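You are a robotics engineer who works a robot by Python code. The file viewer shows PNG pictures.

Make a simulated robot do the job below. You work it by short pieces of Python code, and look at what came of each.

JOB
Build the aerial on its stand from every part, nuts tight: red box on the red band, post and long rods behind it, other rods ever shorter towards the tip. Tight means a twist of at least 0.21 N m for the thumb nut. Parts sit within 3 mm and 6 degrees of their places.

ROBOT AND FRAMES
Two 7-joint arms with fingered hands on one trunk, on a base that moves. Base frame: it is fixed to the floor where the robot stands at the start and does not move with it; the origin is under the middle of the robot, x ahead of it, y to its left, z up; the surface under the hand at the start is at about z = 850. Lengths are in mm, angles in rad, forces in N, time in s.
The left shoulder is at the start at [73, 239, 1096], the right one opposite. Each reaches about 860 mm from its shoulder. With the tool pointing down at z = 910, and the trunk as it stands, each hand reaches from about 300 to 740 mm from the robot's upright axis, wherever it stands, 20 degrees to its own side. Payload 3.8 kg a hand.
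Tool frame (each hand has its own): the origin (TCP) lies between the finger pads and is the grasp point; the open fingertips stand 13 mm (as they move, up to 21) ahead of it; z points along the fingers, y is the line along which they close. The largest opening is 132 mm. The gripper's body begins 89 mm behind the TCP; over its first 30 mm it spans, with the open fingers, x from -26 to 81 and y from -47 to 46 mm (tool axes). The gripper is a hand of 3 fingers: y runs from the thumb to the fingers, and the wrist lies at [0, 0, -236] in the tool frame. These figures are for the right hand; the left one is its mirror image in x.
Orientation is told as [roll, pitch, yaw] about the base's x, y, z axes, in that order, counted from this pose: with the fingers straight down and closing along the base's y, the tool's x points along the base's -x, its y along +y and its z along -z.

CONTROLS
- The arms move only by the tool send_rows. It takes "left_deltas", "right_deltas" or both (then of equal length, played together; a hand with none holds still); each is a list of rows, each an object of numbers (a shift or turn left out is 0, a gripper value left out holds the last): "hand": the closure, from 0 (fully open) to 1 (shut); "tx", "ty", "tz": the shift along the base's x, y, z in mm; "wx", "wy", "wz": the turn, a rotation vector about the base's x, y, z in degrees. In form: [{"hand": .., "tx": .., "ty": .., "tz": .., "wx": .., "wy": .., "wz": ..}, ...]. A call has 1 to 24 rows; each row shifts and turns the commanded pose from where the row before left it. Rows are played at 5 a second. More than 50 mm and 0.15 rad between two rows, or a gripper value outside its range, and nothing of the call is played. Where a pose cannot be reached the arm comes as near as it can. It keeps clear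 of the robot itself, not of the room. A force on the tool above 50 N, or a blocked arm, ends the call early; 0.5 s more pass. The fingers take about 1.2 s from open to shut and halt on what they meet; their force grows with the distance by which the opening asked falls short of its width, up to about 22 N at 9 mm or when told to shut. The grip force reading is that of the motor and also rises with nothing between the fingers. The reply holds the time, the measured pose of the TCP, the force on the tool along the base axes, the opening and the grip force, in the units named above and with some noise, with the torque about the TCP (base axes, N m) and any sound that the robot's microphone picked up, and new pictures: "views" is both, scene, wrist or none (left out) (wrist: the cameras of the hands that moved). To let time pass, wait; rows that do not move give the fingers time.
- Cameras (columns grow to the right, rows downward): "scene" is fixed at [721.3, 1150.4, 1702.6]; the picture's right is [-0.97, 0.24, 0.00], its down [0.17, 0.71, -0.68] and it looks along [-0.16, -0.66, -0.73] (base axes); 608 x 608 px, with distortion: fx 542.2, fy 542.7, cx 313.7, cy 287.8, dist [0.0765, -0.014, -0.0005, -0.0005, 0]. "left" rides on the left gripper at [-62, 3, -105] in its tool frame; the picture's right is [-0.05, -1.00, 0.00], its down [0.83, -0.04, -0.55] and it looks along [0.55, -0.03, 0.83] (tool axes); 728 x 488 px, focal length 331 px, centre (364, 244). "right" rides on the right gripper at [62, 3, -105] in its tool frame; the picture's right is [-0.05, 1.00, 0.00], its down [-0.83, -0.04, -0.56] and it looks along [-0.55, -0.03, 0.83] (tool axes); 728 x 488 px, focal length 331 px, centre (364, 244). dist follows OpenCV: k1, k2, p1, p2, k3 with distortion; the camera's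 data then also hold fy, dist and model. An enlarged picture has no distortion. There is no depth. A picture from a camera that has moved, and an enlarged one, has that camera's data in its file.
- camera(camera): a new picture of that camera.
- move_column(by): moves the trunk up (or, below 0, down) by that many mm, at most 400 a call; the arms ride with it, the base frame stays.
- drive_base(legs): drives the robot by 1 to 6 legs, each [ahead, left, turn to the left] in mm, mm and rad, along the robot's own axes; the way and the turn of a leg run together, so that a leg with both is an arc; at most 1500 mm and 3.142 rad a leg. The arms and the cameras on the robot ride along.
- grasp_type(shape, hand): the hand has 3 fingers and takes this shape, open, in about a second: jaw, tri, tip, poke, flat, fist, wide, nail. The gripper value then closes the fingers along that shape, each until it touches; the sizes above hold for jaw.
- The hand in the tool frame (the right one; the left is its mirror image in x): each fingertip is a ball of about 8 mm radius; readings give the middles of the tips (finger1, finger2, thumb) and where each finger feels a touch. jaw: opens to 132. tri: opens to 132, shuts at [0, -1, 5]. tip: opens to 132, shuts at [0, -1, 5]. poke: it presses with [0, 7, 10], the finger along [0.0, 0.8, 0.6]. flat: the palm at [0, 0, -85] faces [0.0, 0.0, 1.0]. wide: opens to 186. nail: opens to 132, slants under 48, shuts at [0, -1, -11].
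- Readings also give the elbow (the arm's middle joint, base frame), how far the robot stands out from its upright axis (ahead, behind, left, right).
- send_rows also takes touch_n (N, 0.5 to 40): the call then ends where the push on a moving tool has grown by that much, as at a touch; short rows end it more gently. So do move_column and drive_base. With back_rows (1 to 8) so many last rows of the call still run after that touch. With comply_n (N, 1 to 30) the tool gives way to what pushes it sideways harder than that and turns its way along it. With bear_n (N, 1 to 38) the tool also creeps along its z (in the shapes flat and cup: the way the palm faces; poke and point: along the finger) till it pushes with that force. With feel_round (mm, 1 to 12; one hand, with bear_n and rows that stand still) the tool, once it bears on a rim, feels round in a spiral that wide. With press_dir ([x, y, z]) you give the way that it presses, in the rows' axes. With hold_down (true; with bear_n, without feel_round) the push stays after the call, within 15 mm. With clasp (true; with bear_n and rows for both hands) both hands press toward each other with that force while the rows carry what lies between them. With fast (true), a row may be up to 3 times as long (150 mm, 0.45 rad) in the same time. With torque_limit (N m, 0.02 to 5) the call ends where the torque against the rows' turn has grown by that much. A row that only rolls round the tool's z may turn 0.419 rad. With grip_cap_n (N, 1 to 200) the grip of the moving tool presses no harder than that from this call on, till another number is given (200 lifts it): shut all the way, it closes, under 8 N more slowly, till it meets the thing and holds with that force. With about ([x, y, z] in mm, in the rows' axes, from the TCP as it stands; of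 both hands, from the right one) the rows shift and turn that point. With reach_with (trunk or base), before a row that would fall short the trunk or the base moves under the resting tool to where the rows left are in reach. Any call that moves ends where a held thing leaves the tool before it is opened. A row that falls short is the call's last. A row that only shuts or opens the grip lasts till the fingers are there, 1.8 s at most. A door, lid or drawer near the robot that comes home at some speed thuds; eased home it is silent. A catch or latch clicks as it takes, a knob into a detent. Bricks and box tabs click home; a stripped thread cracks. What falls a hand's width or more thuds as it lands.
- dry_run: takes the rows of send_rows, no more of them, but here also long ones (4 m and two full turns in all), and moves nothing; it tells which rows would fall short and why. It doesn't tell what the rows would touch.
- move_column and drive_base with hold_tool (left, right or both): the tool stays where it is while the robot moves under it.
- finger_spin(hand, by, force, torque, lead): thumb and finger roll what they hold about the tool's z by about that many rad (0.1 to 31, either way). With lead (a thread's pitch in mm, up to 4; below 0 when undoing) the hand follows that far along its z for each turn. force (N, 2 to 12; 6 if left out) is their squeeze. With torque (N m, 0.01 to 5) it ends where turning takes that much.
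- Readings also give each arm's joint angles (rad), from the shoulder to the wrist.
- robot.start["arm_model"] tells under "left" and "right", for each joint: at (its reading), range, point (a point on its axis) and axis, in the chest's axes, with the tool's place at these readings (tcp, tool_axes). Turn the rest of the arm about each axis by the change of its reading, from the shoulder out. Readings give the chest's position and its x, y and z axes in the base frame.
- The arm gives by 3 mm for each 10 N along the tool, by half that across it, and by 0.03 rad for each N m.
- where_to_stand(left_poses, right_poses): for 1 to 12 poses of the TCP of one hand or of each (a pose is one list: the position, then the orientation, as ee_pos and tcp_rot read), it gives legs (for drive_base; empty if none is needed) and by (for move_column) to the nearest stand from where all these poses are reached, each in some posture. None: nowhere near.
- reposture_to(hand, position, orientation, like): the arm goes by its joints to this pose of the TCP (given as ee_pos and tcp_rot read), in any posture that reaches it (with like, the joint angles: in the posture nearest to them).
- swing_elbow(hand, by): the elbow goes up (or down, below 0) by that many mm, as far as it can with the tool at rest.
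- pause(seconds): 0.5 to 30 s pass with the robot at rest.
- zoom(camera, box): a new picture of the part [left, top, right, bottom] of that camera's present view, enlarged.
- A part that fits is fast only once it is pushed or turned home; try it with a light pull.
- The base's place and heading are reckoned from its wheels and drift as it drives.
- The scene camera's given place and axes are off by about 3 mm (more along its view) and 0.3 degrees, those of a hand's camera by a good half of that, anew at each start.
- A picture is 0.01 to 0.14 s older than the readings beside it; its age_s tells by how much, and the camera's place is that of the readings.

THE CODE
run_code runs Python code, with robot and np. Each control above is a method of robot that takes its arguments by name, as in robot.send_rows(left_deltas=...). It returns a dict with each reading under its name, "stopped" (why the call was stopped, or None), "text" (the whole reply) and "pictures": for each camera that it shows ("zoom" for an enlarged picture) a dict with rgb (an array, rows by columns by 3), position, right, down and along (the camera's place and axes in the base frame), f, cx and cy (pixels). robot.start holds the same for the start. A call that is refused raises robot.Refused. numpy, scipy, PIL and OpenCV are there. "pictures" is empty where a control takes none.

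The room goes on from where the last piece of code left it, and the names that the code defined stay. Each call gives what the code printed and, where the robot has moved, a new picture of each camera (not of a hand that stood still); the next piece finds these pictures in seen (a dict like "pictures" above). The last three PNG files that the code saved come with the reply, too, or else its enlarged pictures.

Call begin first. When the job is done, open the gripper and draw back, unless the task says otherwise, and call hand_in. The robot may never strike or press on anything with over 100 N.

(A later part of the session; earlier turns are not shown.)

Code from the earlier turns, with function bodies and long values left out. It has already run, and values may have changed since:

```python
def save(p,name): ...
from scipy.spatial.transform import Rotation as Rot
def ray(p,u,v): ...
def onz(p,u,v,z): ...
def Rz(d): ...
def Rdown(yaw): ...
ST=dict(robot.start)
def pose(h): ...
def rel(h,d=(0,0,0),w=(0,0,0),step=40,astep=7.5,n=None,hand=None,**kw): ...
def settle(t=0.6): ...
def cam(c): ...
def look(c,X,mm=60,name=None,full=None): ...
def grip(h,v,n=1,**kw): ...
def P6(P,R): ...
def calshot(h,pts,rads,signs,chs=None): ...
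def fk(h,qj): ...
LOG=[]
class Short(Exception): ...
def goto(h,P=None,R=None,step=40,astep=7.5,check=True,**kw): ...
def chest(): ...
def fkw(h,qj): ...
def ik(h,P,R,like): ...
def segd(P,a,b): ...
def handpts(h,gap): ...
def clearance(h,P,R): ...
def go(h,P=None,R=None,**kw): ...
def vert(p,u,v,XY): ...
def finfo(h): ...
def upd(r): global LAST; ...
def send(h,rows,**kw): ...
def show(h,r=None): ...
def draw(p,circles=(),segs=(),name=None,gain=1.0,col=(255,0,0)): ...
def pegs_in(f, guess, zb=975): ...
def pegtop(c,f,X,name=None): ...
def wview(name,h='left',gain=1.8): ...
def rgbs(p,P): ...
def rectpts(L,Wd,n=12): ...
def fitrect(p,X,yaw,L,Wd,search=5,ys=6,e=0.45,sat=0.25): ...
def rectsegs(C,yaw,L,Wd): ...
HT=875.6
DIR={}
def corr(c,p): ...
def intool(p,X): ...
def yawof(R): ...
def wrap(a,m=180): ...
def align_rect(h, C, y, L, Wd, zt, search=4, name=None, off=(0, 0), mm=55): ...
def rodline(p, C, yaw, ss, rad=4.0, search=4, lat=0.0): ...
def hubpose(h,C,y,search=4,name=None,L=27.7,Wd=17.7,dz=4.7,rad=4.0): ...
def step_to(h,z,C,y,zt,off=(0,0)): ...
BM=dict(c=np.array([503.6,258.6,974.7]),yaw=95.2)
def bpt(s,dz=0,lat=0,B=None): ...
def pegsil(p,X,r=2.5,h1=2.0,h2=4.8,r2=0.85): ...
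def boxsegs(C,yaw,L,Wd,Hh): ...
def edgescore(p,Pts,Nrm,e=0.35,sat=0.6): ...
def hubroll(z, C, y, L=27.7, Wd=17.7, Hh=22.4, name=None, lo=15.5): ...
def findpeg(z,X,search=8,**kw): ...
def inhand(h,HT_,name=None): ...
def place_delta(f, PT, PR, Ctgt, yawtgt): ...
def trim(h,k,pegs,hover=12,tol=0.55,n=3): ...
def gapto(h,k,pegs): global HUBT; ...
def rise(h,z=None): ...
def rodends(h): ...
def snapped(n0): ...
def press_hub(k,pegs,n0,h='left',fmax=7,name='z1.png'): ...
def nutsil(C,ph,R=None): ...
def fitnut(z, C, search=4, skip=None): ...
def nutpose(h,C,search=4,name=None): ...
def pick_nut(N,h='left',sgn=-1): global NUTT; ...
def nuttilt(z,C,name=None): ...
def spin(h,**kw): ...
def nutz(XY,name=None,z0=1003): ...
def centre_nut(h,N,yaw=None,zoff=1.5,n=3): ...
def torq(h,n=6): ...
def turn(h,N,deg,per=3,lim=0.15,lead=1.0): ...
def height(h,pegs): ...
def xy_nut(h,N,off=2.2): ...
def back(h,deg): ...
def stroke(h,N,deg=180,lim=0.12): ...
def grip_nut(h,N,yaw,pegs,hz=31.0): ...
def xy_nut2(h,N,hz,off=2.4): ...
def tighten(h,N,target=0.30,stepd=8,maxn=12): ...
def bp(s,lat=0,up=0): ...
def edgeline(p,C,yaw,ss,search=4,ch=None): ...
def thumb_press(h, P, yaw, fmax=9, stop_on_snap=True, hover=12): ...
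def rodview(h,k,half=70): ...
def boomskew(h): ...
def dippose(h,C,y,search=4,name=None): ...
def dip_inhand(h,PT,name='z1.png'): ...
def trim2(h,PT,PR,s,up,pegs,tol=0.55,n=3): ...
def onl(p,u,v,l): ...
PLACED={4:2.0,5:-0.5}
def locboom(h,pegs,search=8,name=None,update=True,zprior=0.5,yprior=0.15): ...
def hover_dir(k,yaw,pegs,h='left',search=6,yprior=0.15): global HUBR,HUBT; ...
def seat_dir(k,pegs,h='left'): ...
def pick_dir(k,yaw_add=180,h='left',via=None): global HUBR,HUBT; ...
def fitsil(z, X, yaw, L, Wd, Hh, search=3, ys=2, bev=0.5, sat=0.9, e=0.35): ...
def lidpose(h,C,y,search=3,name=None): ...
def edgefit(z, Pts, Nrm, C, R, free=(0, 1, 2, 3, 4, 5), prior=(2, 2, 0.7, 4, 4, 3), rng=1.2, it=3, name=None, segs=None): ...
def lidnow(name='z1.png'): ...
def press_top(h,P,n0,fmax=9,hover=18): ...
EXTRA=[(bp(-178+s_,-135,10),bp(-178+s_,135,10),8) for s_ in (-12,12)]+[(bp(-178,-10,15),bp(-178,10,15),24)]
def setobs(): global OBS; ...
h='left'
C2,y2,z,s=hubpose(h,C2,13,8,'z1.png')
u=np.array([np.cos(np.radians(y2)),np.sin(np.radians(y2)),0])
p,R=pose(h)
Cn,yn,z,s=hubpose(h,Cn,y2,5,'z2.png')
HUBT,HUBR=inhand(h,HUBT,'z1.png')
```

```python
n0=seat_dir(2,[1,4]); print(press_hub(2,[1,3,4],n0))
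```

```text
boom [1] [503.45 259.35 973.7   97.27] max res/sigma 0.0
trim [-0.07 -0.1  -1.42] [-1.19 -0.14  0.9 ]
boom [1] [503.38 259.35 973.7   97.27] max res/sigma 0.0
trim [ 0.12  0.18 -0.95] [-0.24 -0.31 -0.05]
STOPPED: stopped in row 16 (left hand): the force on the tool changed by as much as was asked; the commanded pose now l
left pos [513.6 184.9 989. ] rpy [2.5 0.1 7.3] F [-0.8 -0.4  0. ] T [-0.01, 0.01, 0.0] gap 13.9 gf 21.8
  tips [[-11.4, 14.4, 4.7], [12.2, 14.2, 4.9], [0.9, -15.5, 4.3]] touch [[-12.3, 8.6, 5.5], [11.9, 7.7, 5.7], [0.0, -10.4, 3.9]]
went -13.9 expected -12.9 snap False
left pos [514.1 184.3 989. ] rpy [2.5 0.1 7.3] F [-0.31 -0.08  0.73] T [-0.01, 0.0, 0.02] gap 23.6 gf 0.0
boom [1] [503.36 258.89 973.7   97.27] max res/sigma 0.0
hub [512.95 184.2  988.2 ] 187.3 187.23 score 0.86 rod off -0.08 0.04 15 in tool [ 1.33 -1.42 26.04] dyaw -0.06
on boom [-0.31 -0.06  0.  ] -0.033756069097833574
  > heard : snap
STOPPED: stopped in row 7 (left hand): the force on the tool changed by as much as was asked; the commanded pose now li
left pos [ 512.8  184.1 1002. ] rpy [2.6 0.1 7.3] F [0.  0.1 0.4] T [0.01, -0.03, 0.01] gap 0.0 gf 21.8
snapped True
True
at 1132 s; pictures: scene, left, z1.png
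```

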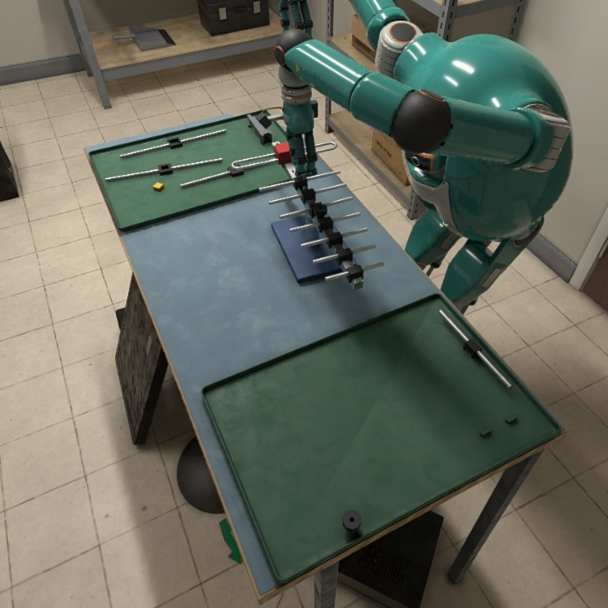

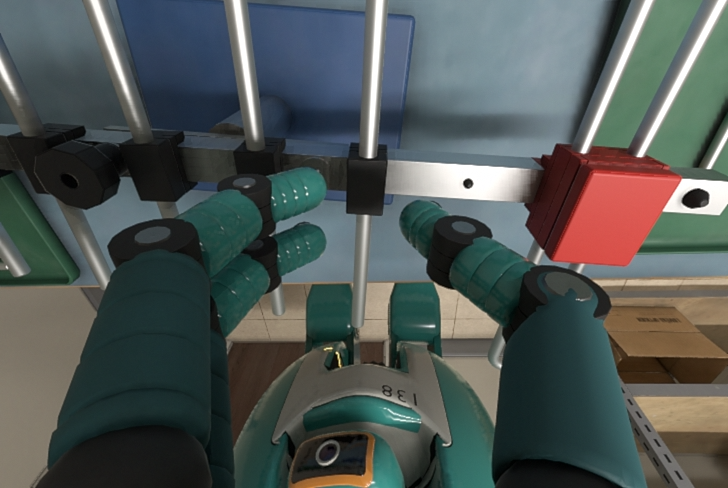

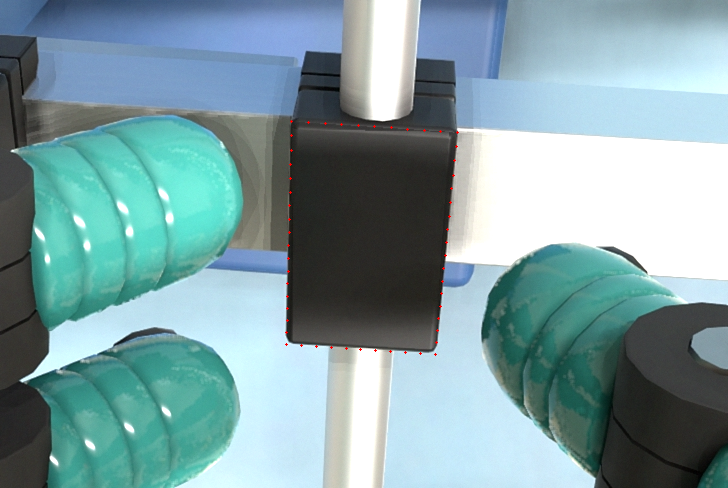

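```python
PLACED[2]=0
f=cam(h); p,R=f['tool']
def toolx(f,u,v,x):
    p,R=f['tool']; o,d=ray(f,u,v); o=R.T@(o-p); d=R.T@d; return o+d*(x-o[0])/d[0]
print('thumb DIP (gap15)',toolx(f,443,229,-10.5),'edge',toolx(f,473,231,-10.5),'PIP',toolx(f,548,281,-12))
print('finger DIP (gap15)',toolx(f,267,183,-22.5),'edge',toolx(f,240,185,-22.5),'PIP',toolx(f,177,233,-24))
print('thumb DIP (gap28)',toolx(f,457,227,-10.5),'finger',toolx(f,245,183,-22.5))
for uv in [(620,194),(678,196),(632,262),(562,258)]:
    X=onz(f,*uv,BM['c'][2]+30.5); print(Rz(BM['yaw']).T@(X-BM['c']))
print([(Rz(BM['yaw']).T@(a-BM['c']),Rz(BM['yaw']).T@(b-BM['c']),r) for a,b,r in EXTRA])
zz=look(h,bp(-170,0,20),90,full=f); save(zz,'z1.png')
```

```text
thumb DIP (gap15) [-10.5  -24.88 -15.82] edge [-10.5  -34.32 -16.25] PIP [-12.   -45.77 -41.63]
finger DIP (gap15) [-22.5   29.2  -14.03] edge [-22.5   36.36 -16.31] PIP [-24.    40.54 -45.21]
thumb DIP (gap28) [-10.5  -29.73 -14.18] finger [-22.5   35.39 -14.76]
[-176.15  -10.82   30.5 ]
[-198.87  -11.53   30.5 ]
[-197.09   21.51   30.5 ]
[-165.45   21.79   30.5 ]
[(array([-189.79, -132.98,    9.96]), array([-190.36,  137.02,    9.96]), 8), (array([-165.79, -132.93,    9.96]), array([-166.36,  137.07,    9.96]), 8), (array([-178.05,   -7.95,   14.96]), array([-178.09,   12.05,   14.96]), 24)]
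at 1132 s; pictures: z1.png
```

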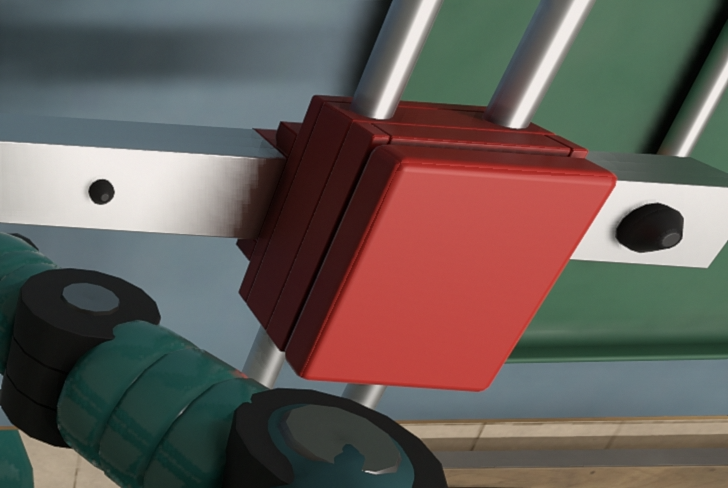

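```python
for uv,up in [((402,166),30.5),((615,176),30.5),((487,389),30.5),((299,374),30.5),((313,96),0.5),((240,290),0.5)]:
    X=onz(zz,*uv,BM['c'][2]+up); print(Rz(BM['yaw']).T@(X-BM['c']))
print(robot.start['arm_model']['left']['range'])
rise(h,1060); go(h,np.r_[bp(100)[:2]+[15,0],1060],Rdown(284),step=30); send(h,[dict(hand=0.9)])
C1,y1=DIR[1]; C1=C1+[-1,4,0]; u=Rz(y1)@[1,0,0]; G=C1+50*u
go(h,np.r_[G[:2],1050],Rdown(y1+180),step=30); go(h,np.r_[G[:2],925],step=25); settle(); show(h); print(ST[h+'_joint angles'])
C1,y1,z,s=hubpose(h,C1,y1,8,'z1.png')
```

```text
[-161.82  -18.77   30.5 ]
[-195.57  -19.34   30.5 ]
[-196.27   23.49   30.5 ]
[-160.4    22.84   30.5 ]
[-160.03  -20.81    0.5 ]
[-159.92   21.99    0.5 ]
[[-1.15192, 2.96706], [-0.40143, 2.56563], [-2.56563, 2.56563], [0.03491, 2.51327], [-2.86234, 2.86234], [-2.00713, 2.00713], [-3.00197, 3.00197]]
left pos [264.1 668.2 925.9] rpy [ -0.1  -0.1 -75.9] F [ 0.21 -0.07 -0.29] T [0.03, -0.01, 0.01] gap 13.3 gf 0.1
[1.798, 2.232, -1.499, 2.072, 1.852, -1.391, 0.234]
hub [278.04 620.93 875.6 ] 105.4 104.82 score 0.87 rod off -0.12 0.02 9 in tool [-48.53   1.81  51.06] dyaw 0.74
at 1142 s; pictures: scene, left, z1.png
```

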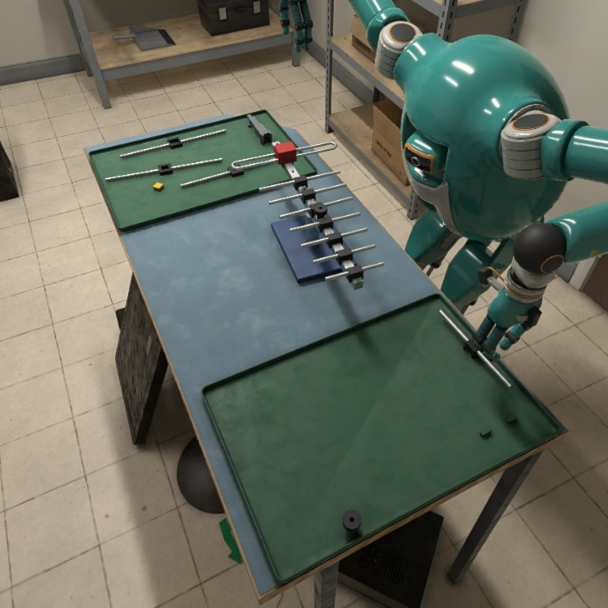

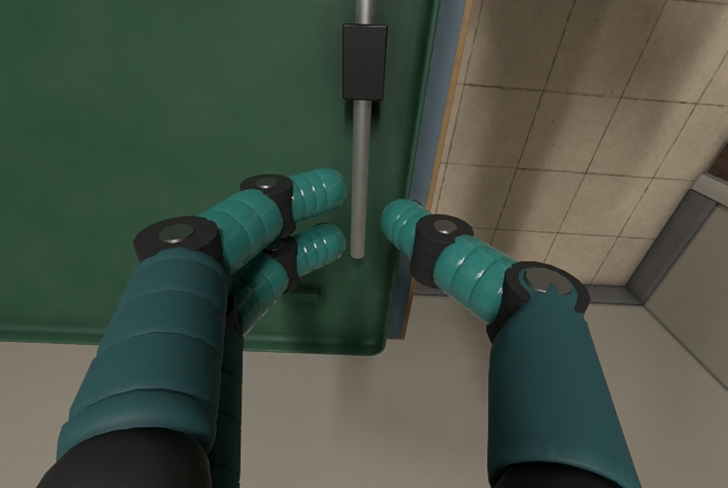

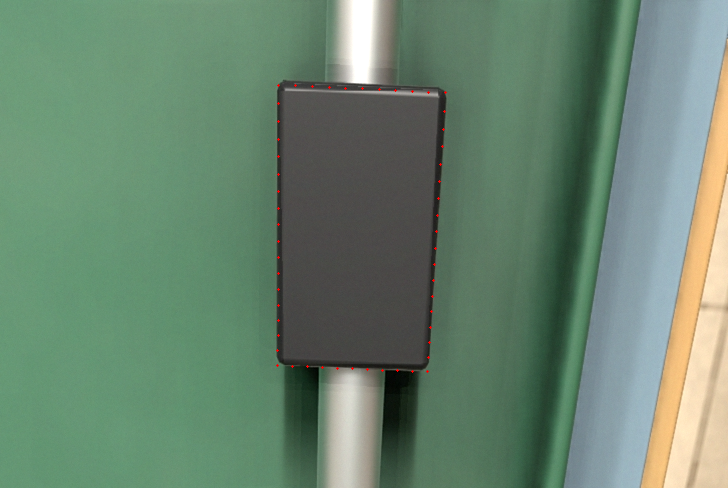

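```python
def step_off(z,C,y,zt,off):
    p,R=z['tool']; u=Rz(y)@[1,0,0]; Rt=Rdown(y+180); w=np.degrees(Rot.from_matrix(Rt@R.T).as_rotvec()); w[np.abs(w)<0.5]=0
    return np.r_[(C+off*u)[:2],zt]-p,w
d,w=step_off(z,C1,y1,892,48); rel(h,d,w,step=8); settle()
C1,y1,z,s=hubpose(h,C1,y1,2); d,w=step_off(z,C1,y1,875.0,48); rel(h,d*[1,1,0],w); r=rel(h,d*[0,0,1],step=2,touch_n=2.5); settle(); show(h)
C1,y1,z,s=hubpose(h,C1,y1,2); d,w=step_off(z,C1,y1,875.0,48); print(d,w)
if not r['stopped']:
    if np.abs(d).max()>0.8: rel(h,d*0.7,w,n=2); settle()
    grip(h,1.0,2); settle(); show(h); finfo(h)
    C1,y1,z,s=hubpose(h,C1,y1,2); HUBT=intool(z,C1)
    rel(h,(0,0,40),step=8); settle(); p,R=pose(h)
    C,y,z,s=hubpose(h,p+R@HUBT,yawof(R),1.5,'z1.png')
```

```text
hub [278.74 621.23 875.6 ] 105.4 104.91 score 0.87 rod off -0.07 0.05 8 in tool [-48.32   0.51  16.54] dyaw 0.16
left pos [266.2 667.  874.5] rpy [ -0.3  -0.1 -75.2] F [-0.19  0.02  0.4 ] T [0.02, 0.01, 0.02] gap 13.3 gf 0.1
hub [278.64 621.23 875.6 ] 105.2 104.87 score 0.87 rod off -0.02 0.04 8 in tool [-47.91  -0.22  -0.82] dyaw 0.16
[-0.37 -0.    0.3 ] [0. 0. 0.]
left pos [266.2 667.1 874.5] rpy [ -0.2  -0.1 -75.2] F [-0.07  0.26  0.34] T [0.02, -0.01, -0.01] gap 3.8 gf 21.9
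  tips [[-12.0, 9.2, 4.9], [12.0, 8.8, 4.2], [0.0, -8.8, 3.0]] touch [[-12.1, 4.3, 2.7], [11.1, 3.6, 2.8], [0.5, -2.9, 1.9]]
hub [279.24 621.33 875.6 ] 105.2 104.8 score 0.82 rod off -0.05 0.13 8 in tool [-48.07   0.35  -0.87] dyaw 0.08
hub [278.2  618.41 916.32] -81.2 -80.72 score 0.27 rod off -1.26 0.26 8 in tool [-50.29  -1.44  -0.8 ] dyaw -5.48
at 1151 s; pictures: scene, left, z1.png
```

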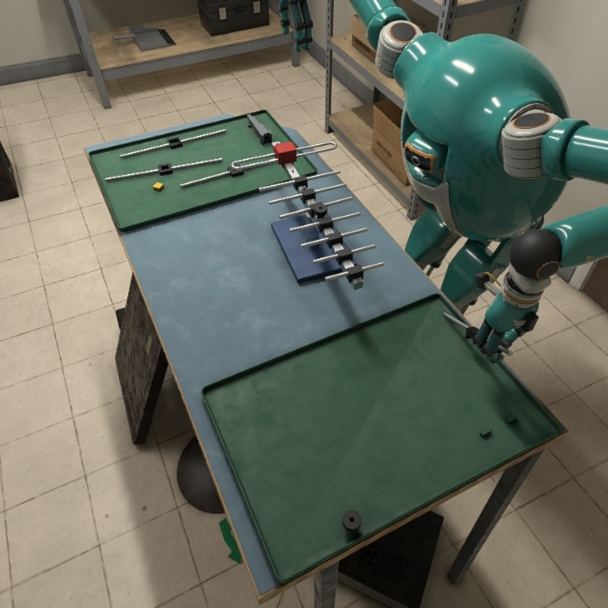

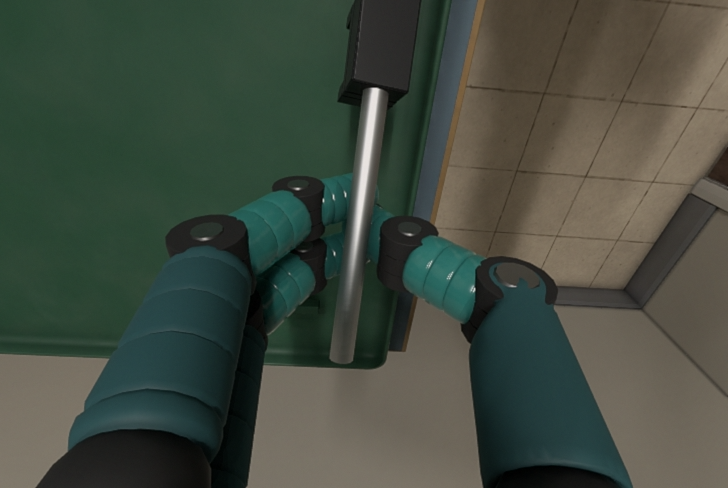

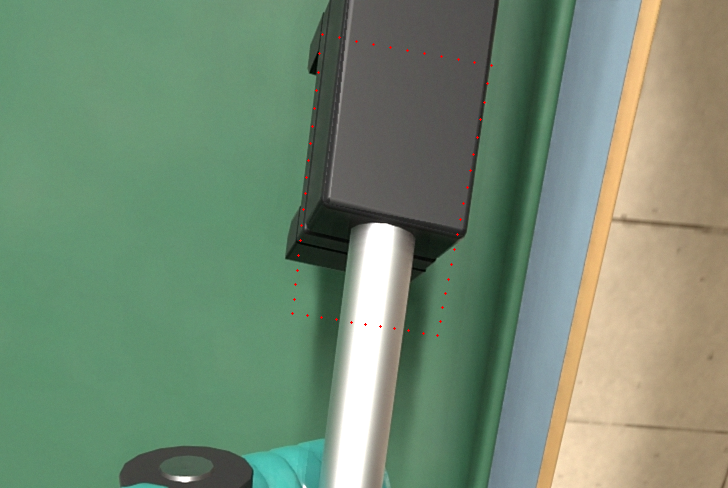

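```python
settle(); show(h); finfo(h)
for t in LOG[-3:]: print(t[:300].replace('\n',' | '))
zs=look('scene',np.array([272,640,900.]),260,'z1.png')
f=cam(h); save(f,'z2.png')
```

```text
left pos [267.3 666.9 915.3] rpy [ -0.3  -0.1 -75.2] F [ 0.21 -0.07  0.33] T [0.03, -0.01, 0.0] gap 0.4 gf 22.2
  tips [[-12.2, 3.0, 3.9], [11.6, 3.1, 2.9], [0.4, -0.6, 0.3]] touch None
time_s: 1146.7 | left_ee_pos: [266.1, 667.2, 874.2] | left_tcp_rot: [-0.005, -0.001, -1.313] | left_contact_force: [-0.3, 0.9, -0.4] | left_ft_torque: [0.04, 0.02, 0.02] | left_finger_gap: 13.3 | left_finger_force: 0.0 | left_shape: jaw | left_fingertips: [[-12.1, 14.3, 5.3], [12.2, 13.9, 5.6], [-0.4, -15.9, 3.8]] | 
time_s: 1148.6 | left_ee_pos: [266.2, 667.1, 874.5] | left_tcp_rot: [-0.003, -0.001, -1.313] | left_contact_force: [0.4, -0.8, -0.3] | left_mean force: [-0.13, 0.04, 0.01] | left_ft_torque: [0.0, 0.01, -0.02] | left_finger_gap: 3.8 | left_finger_force: 22.0 | left_shape: jaw | left_fingertips: [[-12.0, 9.2, 4.9], [12
time_s: 1150.6 | left_ee_pos: [267.3, 666.9, 915.3] | left_tcp_rot: [-0.003, -0.001, -1.313] | left_contact_force: [-0.7, 0.2, 0.5] | left_ft_torque: [0.02, 0.02, 0.02] | left_finger_gap: 0.4 | left_finger_force: 21.6 | left_shape: jaw | left_fingertips: [[-12.2, 3.0, 3.9], [11.6, 3.1, 2.9], [0.4, -0.6, 0.3]] | left_
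at 1152 s; pictures: scene, z1.png, z2.png
```

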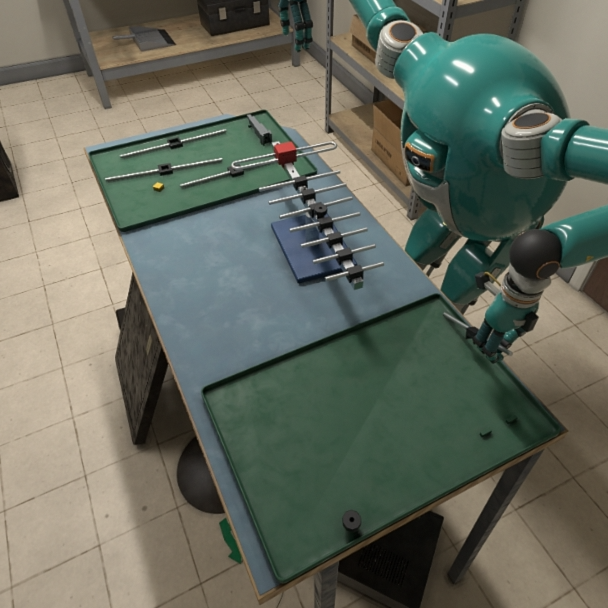

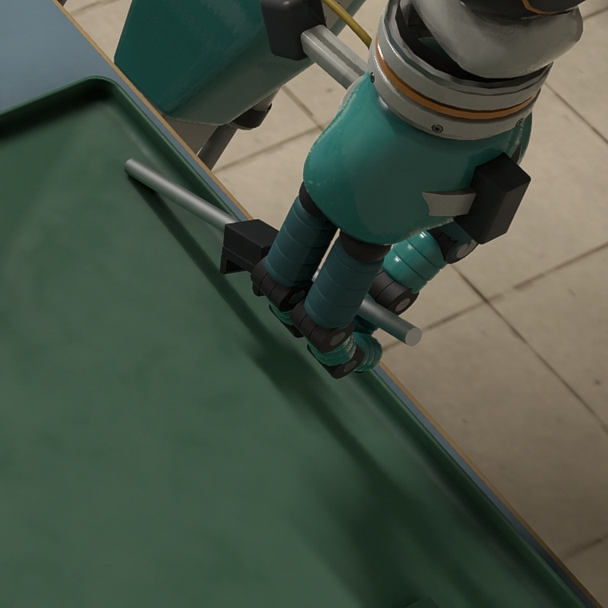

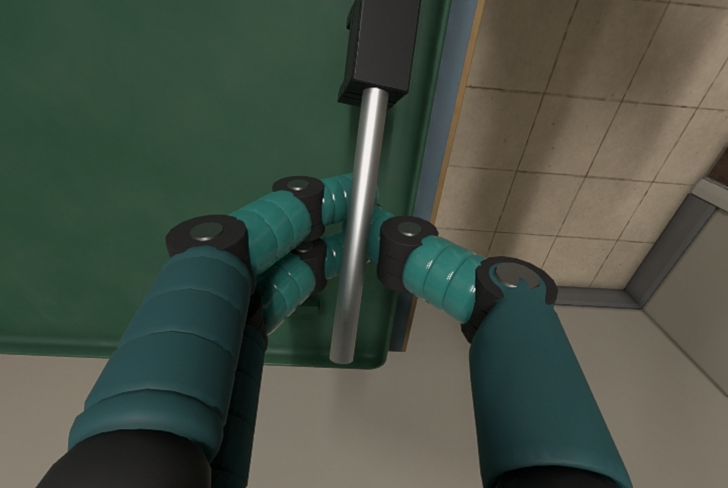

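```python
r=rel(h,(0,0,-45),step=1.9,touch_n=3); settle(); show(h)
f=cam(h); save(f,'z1.png')
for v in (0.97,0.94,0.9,0.86): grip(h,v,2)
settle(); show(h); f=cam(h); save(f,'z2.png')
```

```text
left pos [267.9 667.4 868.9] rpy [ -0.2  -0.1 -75.2] F [-0.32  0.35  0.55] T [0.01, 0.02, 0.0] gap 0.4 gf 22.2
left pos [269.6 666.7 868.8] rpy [  0.   -0.1 -75.3] F [4.67 1.41 1.56] T [0.01, 0.03, -0.04] gap 17.8 gf 0.1
at 1162 s; pictures: scene, left, z1.png, z2.png
```

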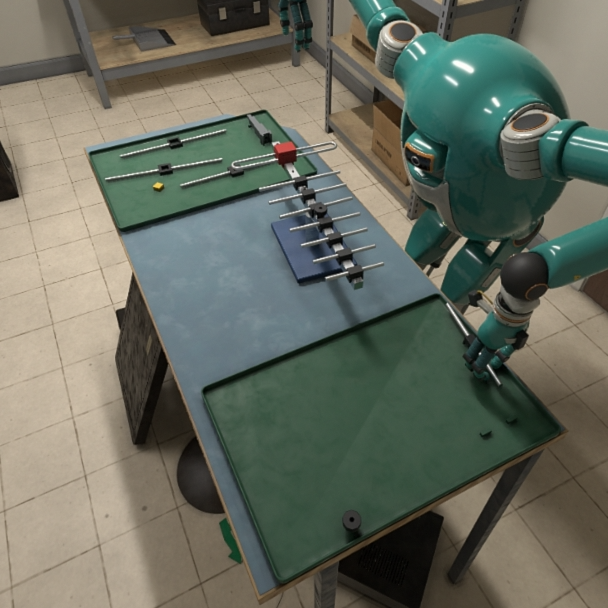

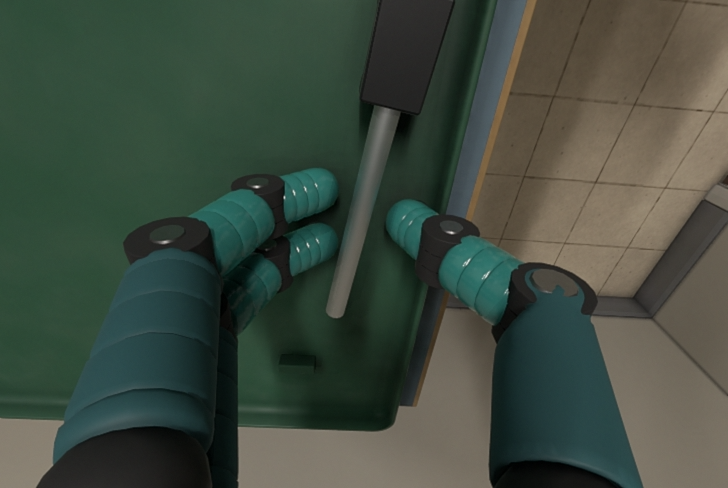

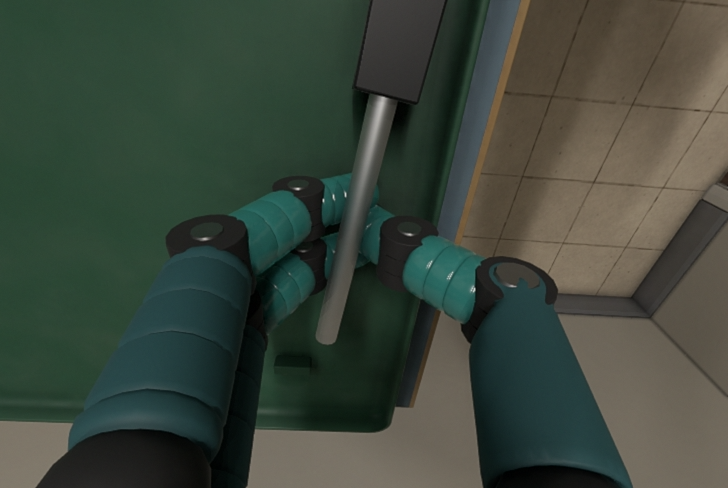

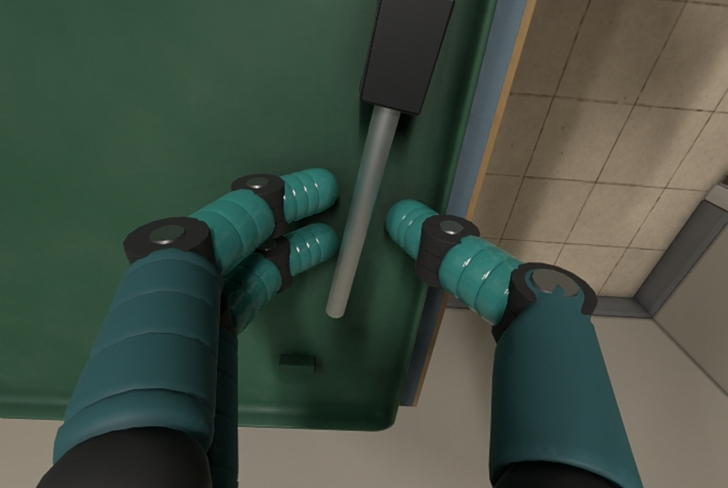

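```python
rel(h,(1.0,0.3,4),step=1.5); rel(h,(0,0,36),step=5); settle(); show(h)
f=cam(h); save(f,'z2.png'); p,R=f['tool']
C1n,y1n,z,s=hubpose(h,np.array([273.5,619.5,875.6]),96,8,'z1.png')
```

```text
left pos [266.8 667.7 908.3] rpy [ -0.1  -0.1 -75.2] F [-0.04  0.16 -0.17] T [0.0, 0.03, -0.01] gap 17.8 gf 0.0
hub [275.4 610.7 875.6] 96.0 94.85 score 0.7 rod off -0.1 0.0 8 in tool [-57.04  -6.09  33.78] dyaw -9.97
at 1166 s; pictures: scene, left, z2.png, z1.png
```

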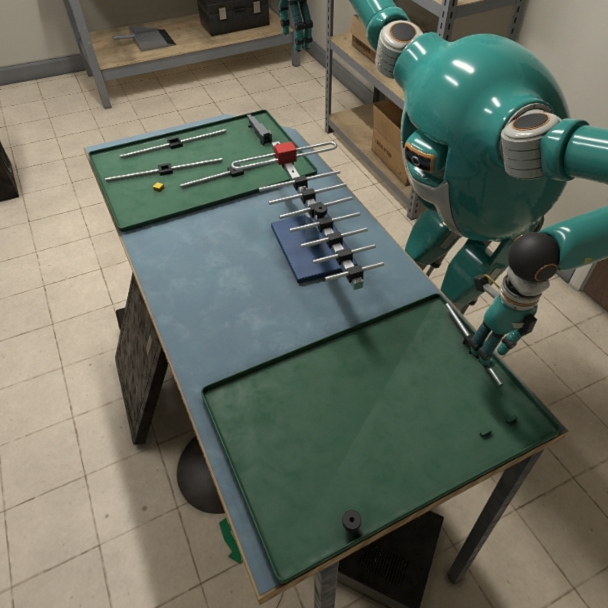

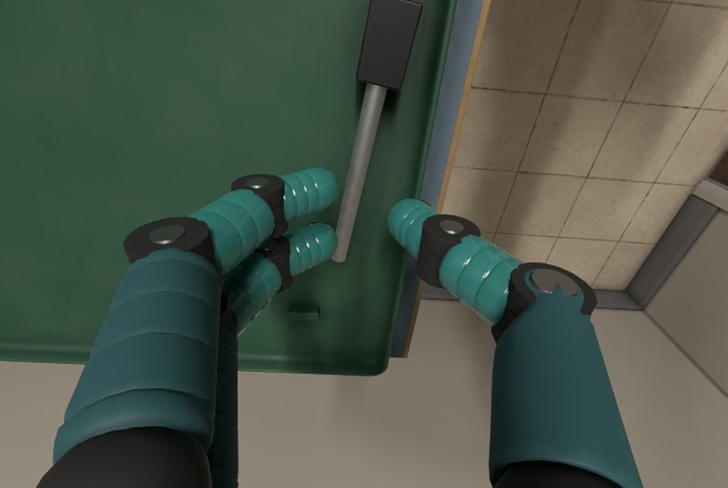

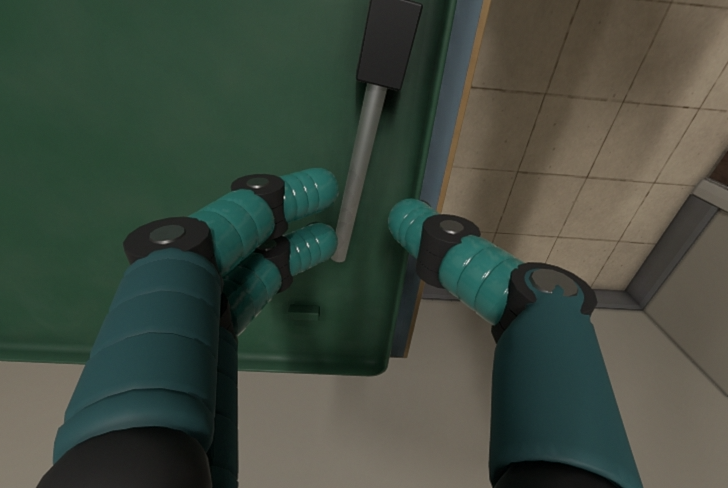

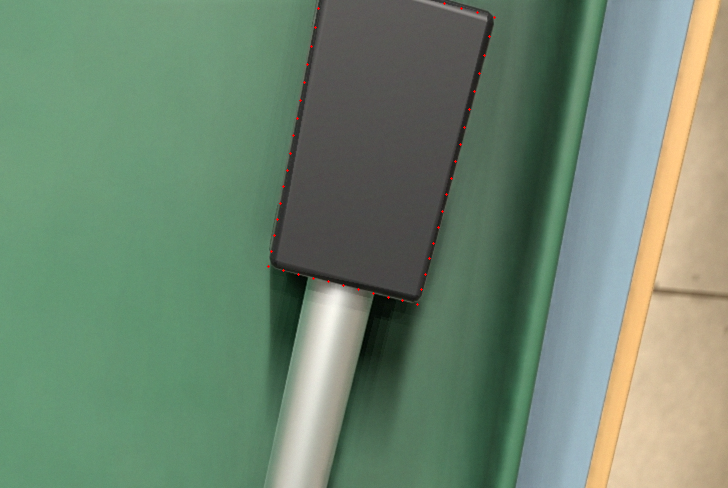

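```python
C1,y1=C1n,y1n; send(h,[dict(hand=0.81)])
def tilt_target(C,y,th=7,up=0):
    R=Rdown(y+180); R2=R@Rot.from_euler('x',th,degrees=True).as_matrix(); t=np.array([0,-15.5,3.3])
    return np.r_[C[:2],HT+1.2+up]+R@t-R2@t,R2
def step_t(z,C,y,up=0):
    p,R=z['tool']; P,R2=tilt_target(C,y,7,up); w=np.degrees(Rot.from_matrix(R2@R.T).as_rotvec()); w[np.abs(w)<0.5]=0
    return P-p,w
P,R2=tilt_target(C1,y1,7,25); goto(h,P,R2,step=10); settle()
C1,y1,z,s=hubpose(h,C1,y1,3); d,w=step_t(z,C1,y1); rel(h,d*[1,1,0],w); r=rel(h,d*[0,0,1],step=2,touch_n=2.5); settle(); show(h)
C1,y1,z,s=hubpose(h,C1,y1,2,'z1.png'); print(step_t(z,C1,y1))
```

```text
hub [275.3 610.8 875.6] 95.5 94.96 score 0.82 rod off -0.05 0.03 15 in tool [ 0.54  2.39 25.  ] dyaw -0.24
STOPPED: stopped in row 13 (left hand): the force on the tool changed by as much as was asked; the commanded pose now l
left pos [276.5 611.  877.9] rpy [ -7.    0.3 -84.9] F [0.01 0.15 0.01] T [0.0, 0.0, -0.03] gap 25.2 gf 0.1
hub [274.8 609.6 875.6] 94.1 94.83 score 0.71 rod off -0.16 0.02 15 in tool [-0.32 -1.15  2.53] dyaw -0.25
(array([-1.14, -0.41, -3.08]), array([0., 0., 0.]))
at 1173 s; pictures: scene, left, z1.png
```

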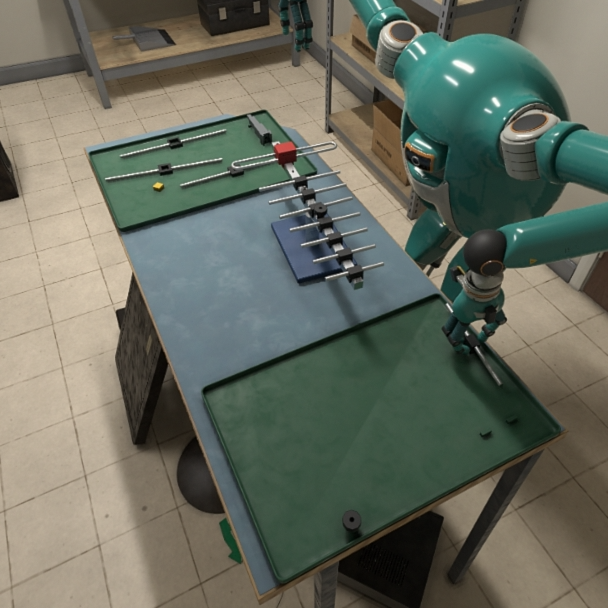

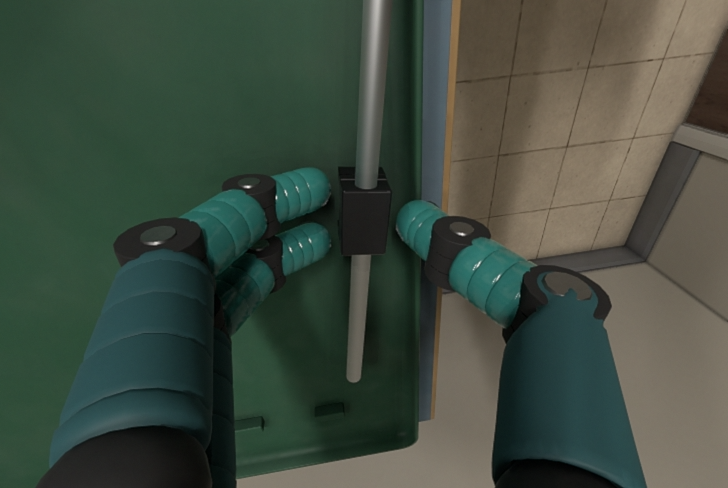

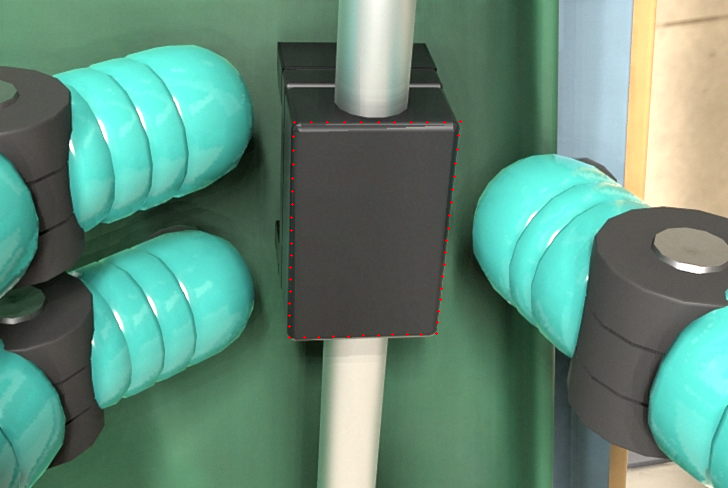

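```python
rel(h,(0,0,20),step=5); send(h,[dict(hand=0.9)])
u=Rz(y1)@[1,0,0]; goto(h,np.r_[(C1+40*u)[:2],895],Rdown(y1+180),step=10); settle()
C1,y1,z,s=hubpose(h,C1,y1,3); d,w=step_off(z,C1,y1,876.2,40); rel(h,d*[1,1,0],w); r=rel(h,d*[0,0,1],step=2,touch_n=2.5); settle(); show(h)
C1,y1,z,s=hubpose(h,C1,y1,2); d,w=step_off(z,C1,y1,876.2,40); print(d,w)
if np.abs(d).max()>0.8: rel(h,d*0.7,w,n=2); settle()
grip(h,1.0,3,grip_cap_n=8); settle(); show(h); finfo(h)
C1,y1,z,s=hubpose(h,C1,y1,2,'z1.png'); HUBT=intool(z,C1)
```

```text
hub [275.8 610.3 875.6] 95.1 94.82 score 0.8 rod off -0.08 0.03 10 in tool [-38.81   0.46  20.38] dyaw 0.09
left pos [273.4 650.2 875.6] rpy [  0.1   0.2 -85.2] F [ 0.17  0.03 -0.16] T [0.01, 0.0, 0.0] gap 12.4 gf 0.0
hub [276.1 611.1 875.6] 95.4 94.76 score 0.81 rod off -0.11 0.02 10 in tool [-39.48  -0.92   0.38] dyaw 0.05
[-0.99  0.44  0.14] [0. 0. 0.]
left pos [271.7 650.7 875.9] rpy [ -0.1  -0.3 -85.3] F [0.24 0.03 0.02] T [0.02, -0.04, 0.01] gap 3.8 gf 7.5
  tips [[-12.1, 11.6, 4.1], [11.4, 10.1, 4.9], [-0.1, -9.3, 4.3]] touch [[-11.8, 4.8, 4.8], [12.1, 5.4, 5.3], [-0.1, -2.9, 3.7]]
hub [276.7 610.7 875.6] 95.1 95.14 score 0.81 rod off 0.61 0.13 10 in tool [-40.24   1.44   0.84] dyaw 0.41
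at 1183 s; pictures: scene, left, z1.png
```

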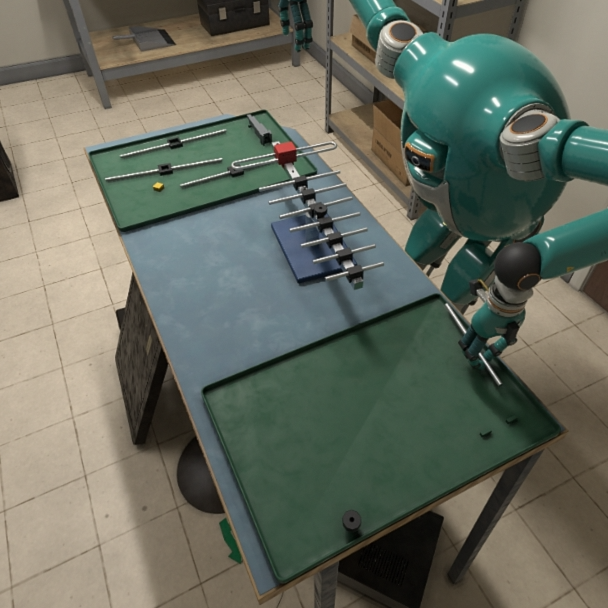

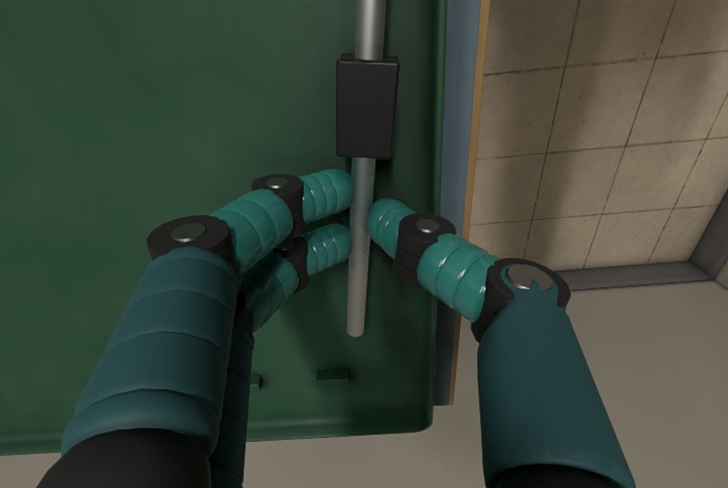

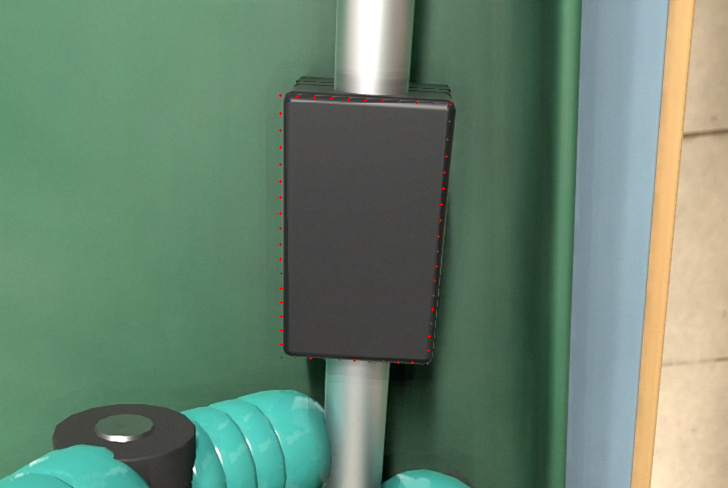

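```python
rel(h,(0,0,5),step=2); rel(h,(70,16,0),step=10); settle()
for i in range(3):
    p,R=pose(h); C,y,z,s=hubpose(h,p+R@HUBT,yawof(R),1.5,'z1.png'); show(h); finfo(h)
    if i<2: settle(6)
```

```text
hub [346.92 625.81 880.76] -84.1 -84.61 score 0.87 rod off 0.0 0.08 10 in tool [-40.28   0.92   1.1 ] dyaw 0.69
left pos [343.3 665.2 881.4] rpy [ -0.1  -0.3 -85.3] F [ 0.33  0.   -0.31] T [-0.01, -0.02, 0.0] gap 3.5 gf 8.0
  tips [[-12.1, 11.6, 4.1], [12.2, 9.5, 4.9], [-0.1, -9.3, 4.3]] touch [[-12.2, 4.8, 5.0], [11.5, 4.5, 4.9], [0.0, -3.4, 3.8]]
hub [346.92 625.81 880.76] -84.1 -84.61 score 0.86 rod off 0.0 0.08 10 in tool [-40.32   0.92   1.1 ] dyaw 0.68
left pos [343.3 665.2 881.4] rpy [ -0.1  -0.3 -85.3] F [ 0.01 -0.01 -0.22] T [0.0, -0.01, -0.03] gap 3.5 gf 8.4
  tips [[-12.1, 11.6, 4.1], [12.2, 9.5, 4.9], [-0.1, -9.3, 4.3]] touch [[-11.8, 5.4, 4.7], [11.0, 5.0, 5.5], [0.3, -2.6, 4.2]]
hub [345.92 625.81 880.76] -85.3 -85.68 score 0.85 rod off 0.05 0.19 10 in tool [-40.24  -0.08   1.1 ] dyaw -0.4
left pos [343.3 665.2 881.4] rpy [ -0.1  -0.3 -85.3] F [-0.09  0.04 -0.13] T [0.04, -0.01, -0.01] gap 2.6 gf 8.3
  tips [[-11.9, 9.7, 5.3], [11.3, 9.7, 6.3], [-0.6, -10.0, 5.7]] touch [[-10.8, 3.6, 5.4], [12.7, 4.1, 4.6], [-0.2, -3.5, 4.0]]
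at 1199 s; pictures: scene, left, z1.png
```

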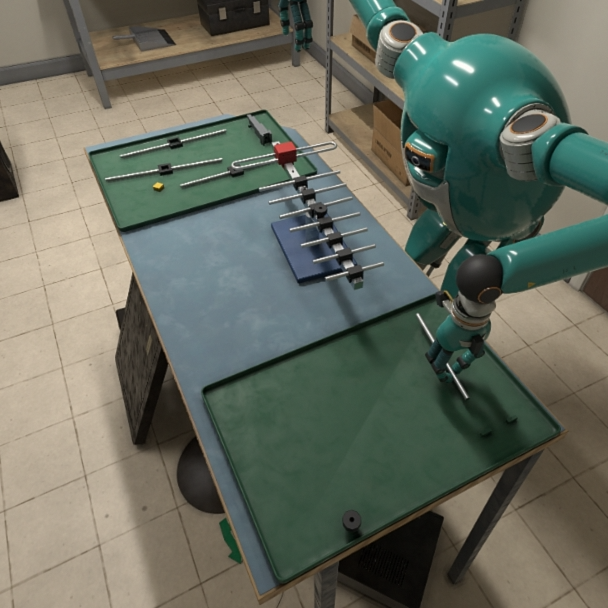

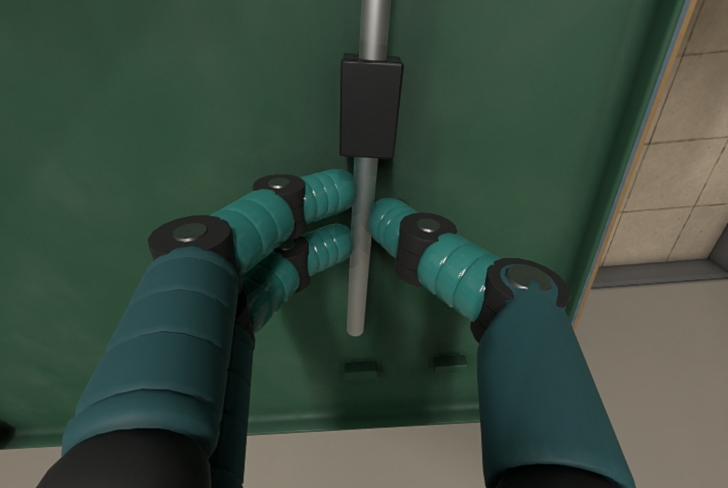

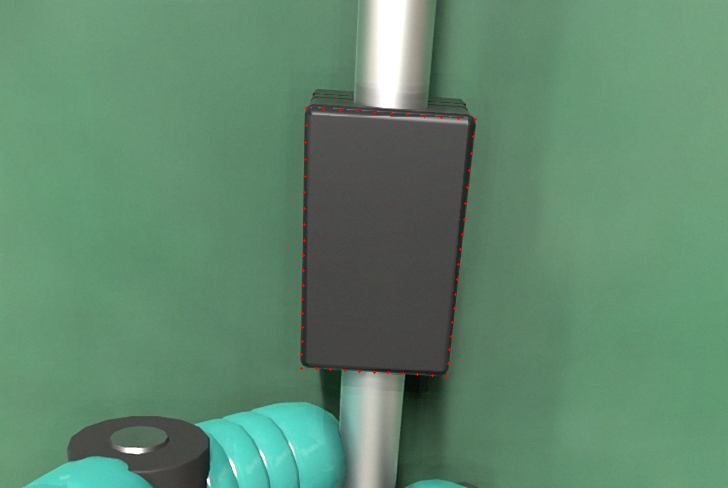

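```python
rel(h,(0,0,-5.5),step=1.2); settle(); p,R=pose(h); C1=p+R@HUBT; C1[2]=875.6; y1=yawof(R)-180
grip(h,0.81,2,grip_cap_n=200); rel(h,(0,0,22),step=5); settle()
C1,y1,z,s=hubpose(h,C1,y1,3)
P,R2=tilt_target(C1,y1,7,25); goto(h,P,R2,step=10); settle()
C1,y1,z,s=hubpose(h,C1,y1,3); d,w=step_t(z,C1,y1); rel(h,d*[1,1,0],w); r=rel(h,d*[0,0,1],step=2,touch_n=2.5); settle(); show(h)
for i in range(3):
    C1,y1,z,s=hubpose(h,C1,y1,2,'z1.png'); d,w=step_t(z,C1,y1); print(d,w)
    if np.abs(d).max()<0.9 and not w.any(): break
    rel(h,d*0.7,w,n=2); settle()
grip(h,1.0,2,grip_cap_n=14); settle(); show(h); finfo(h)
C1,y1,z,s=hubpose(h,C1,y1,2); HUBT=intool(z,C1)
rel(h,(0,0,12),step=4); settle(); HUBT,HUBR=inhand(h,HUBT,'z1.png'); print(Rot.from_matrix(HUBR).as_euler('xyz',degrees=True))
```

```text
hub [345.72 626.41 875.6 ] -265.6 -265.9 score 0.84 rod off -0.15 0.03 10 in tool [-39.89  -0.1   21.76] dyaw -0.57
hub [344.62 626.91 875.6 ] -265.3 -265.72 score 0.82 rod off -0.09 0.03 15 in tool [-0.15  3.28 26.95] dyaw 0.14
left pos [346.8 627.7 873.8] rpy [ -6.9   0.1 -85.8] F [ 0.   -0.14 -0.1 ] T [-0.01, 0.01, -0.01] gap 25.3 gf 0.1
rod line poor 0.5
hub [344.92 627.81 875.6 ] -266.6 -266.62 score 0.72 rod off -0.0 0.5 15 in tool [ 0.52 -1.51 -0.3 ] dyaw -0.64
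[-1.21  0.44 -0.23] [ 0.    0.   -0.64]
hub [345.82 626.61 875.6 ] -265.4 -265.91 score 0.78 rod off -0.02 0.03 15 in tool [-0.53 -0.06 -1.86] dyaw 0.62
[ 0.48 -0.5   1.14] [0.   0.   0.62]
hub [345.22 626.21 875.6 ] -265.0 -265.81 score 0.77 rod off -0.11 0.03 15 in tool [-0.45 -0.49 -1.37] dyaw 0.11
[-0.01 -0.45  0.7 ] [0. 0. 0.]
left pos [344.9 627.7 873.6] rpy [ -6.9   0.  -85.9] F [-0.1   0.27 -0.26] T [-0.02, -0.01, 0.01] gap 14.7 gf 13.5
  tips [[-11.9, 14.0, 4.7], [11.2, 12.7, 4.6], [0.1, -15.8, 3.4]] touch [[-12.0, 8.6, 5.3], [11.1, 7.6, 5.4], [0.6, -10.2, 3.6]]
hub [344.32 626.51 875.6 ] -265.2 -263.44 score 0.79 rod off 0.34 0.02 15 in tool [-0.09 -1.36 -1.26] dyaw 2.49
hub [344.64 626.16 887.58] -85.4 -83.45 score 0.78 rod off -0.34 0.03 15 in tool [-0.09 -1.36 -1.26] dyaw 2.51
roll -5.4 0.75
[-178.56    0.31  177.51]
at 1216 s; pictures: scene, left, z1.png
```

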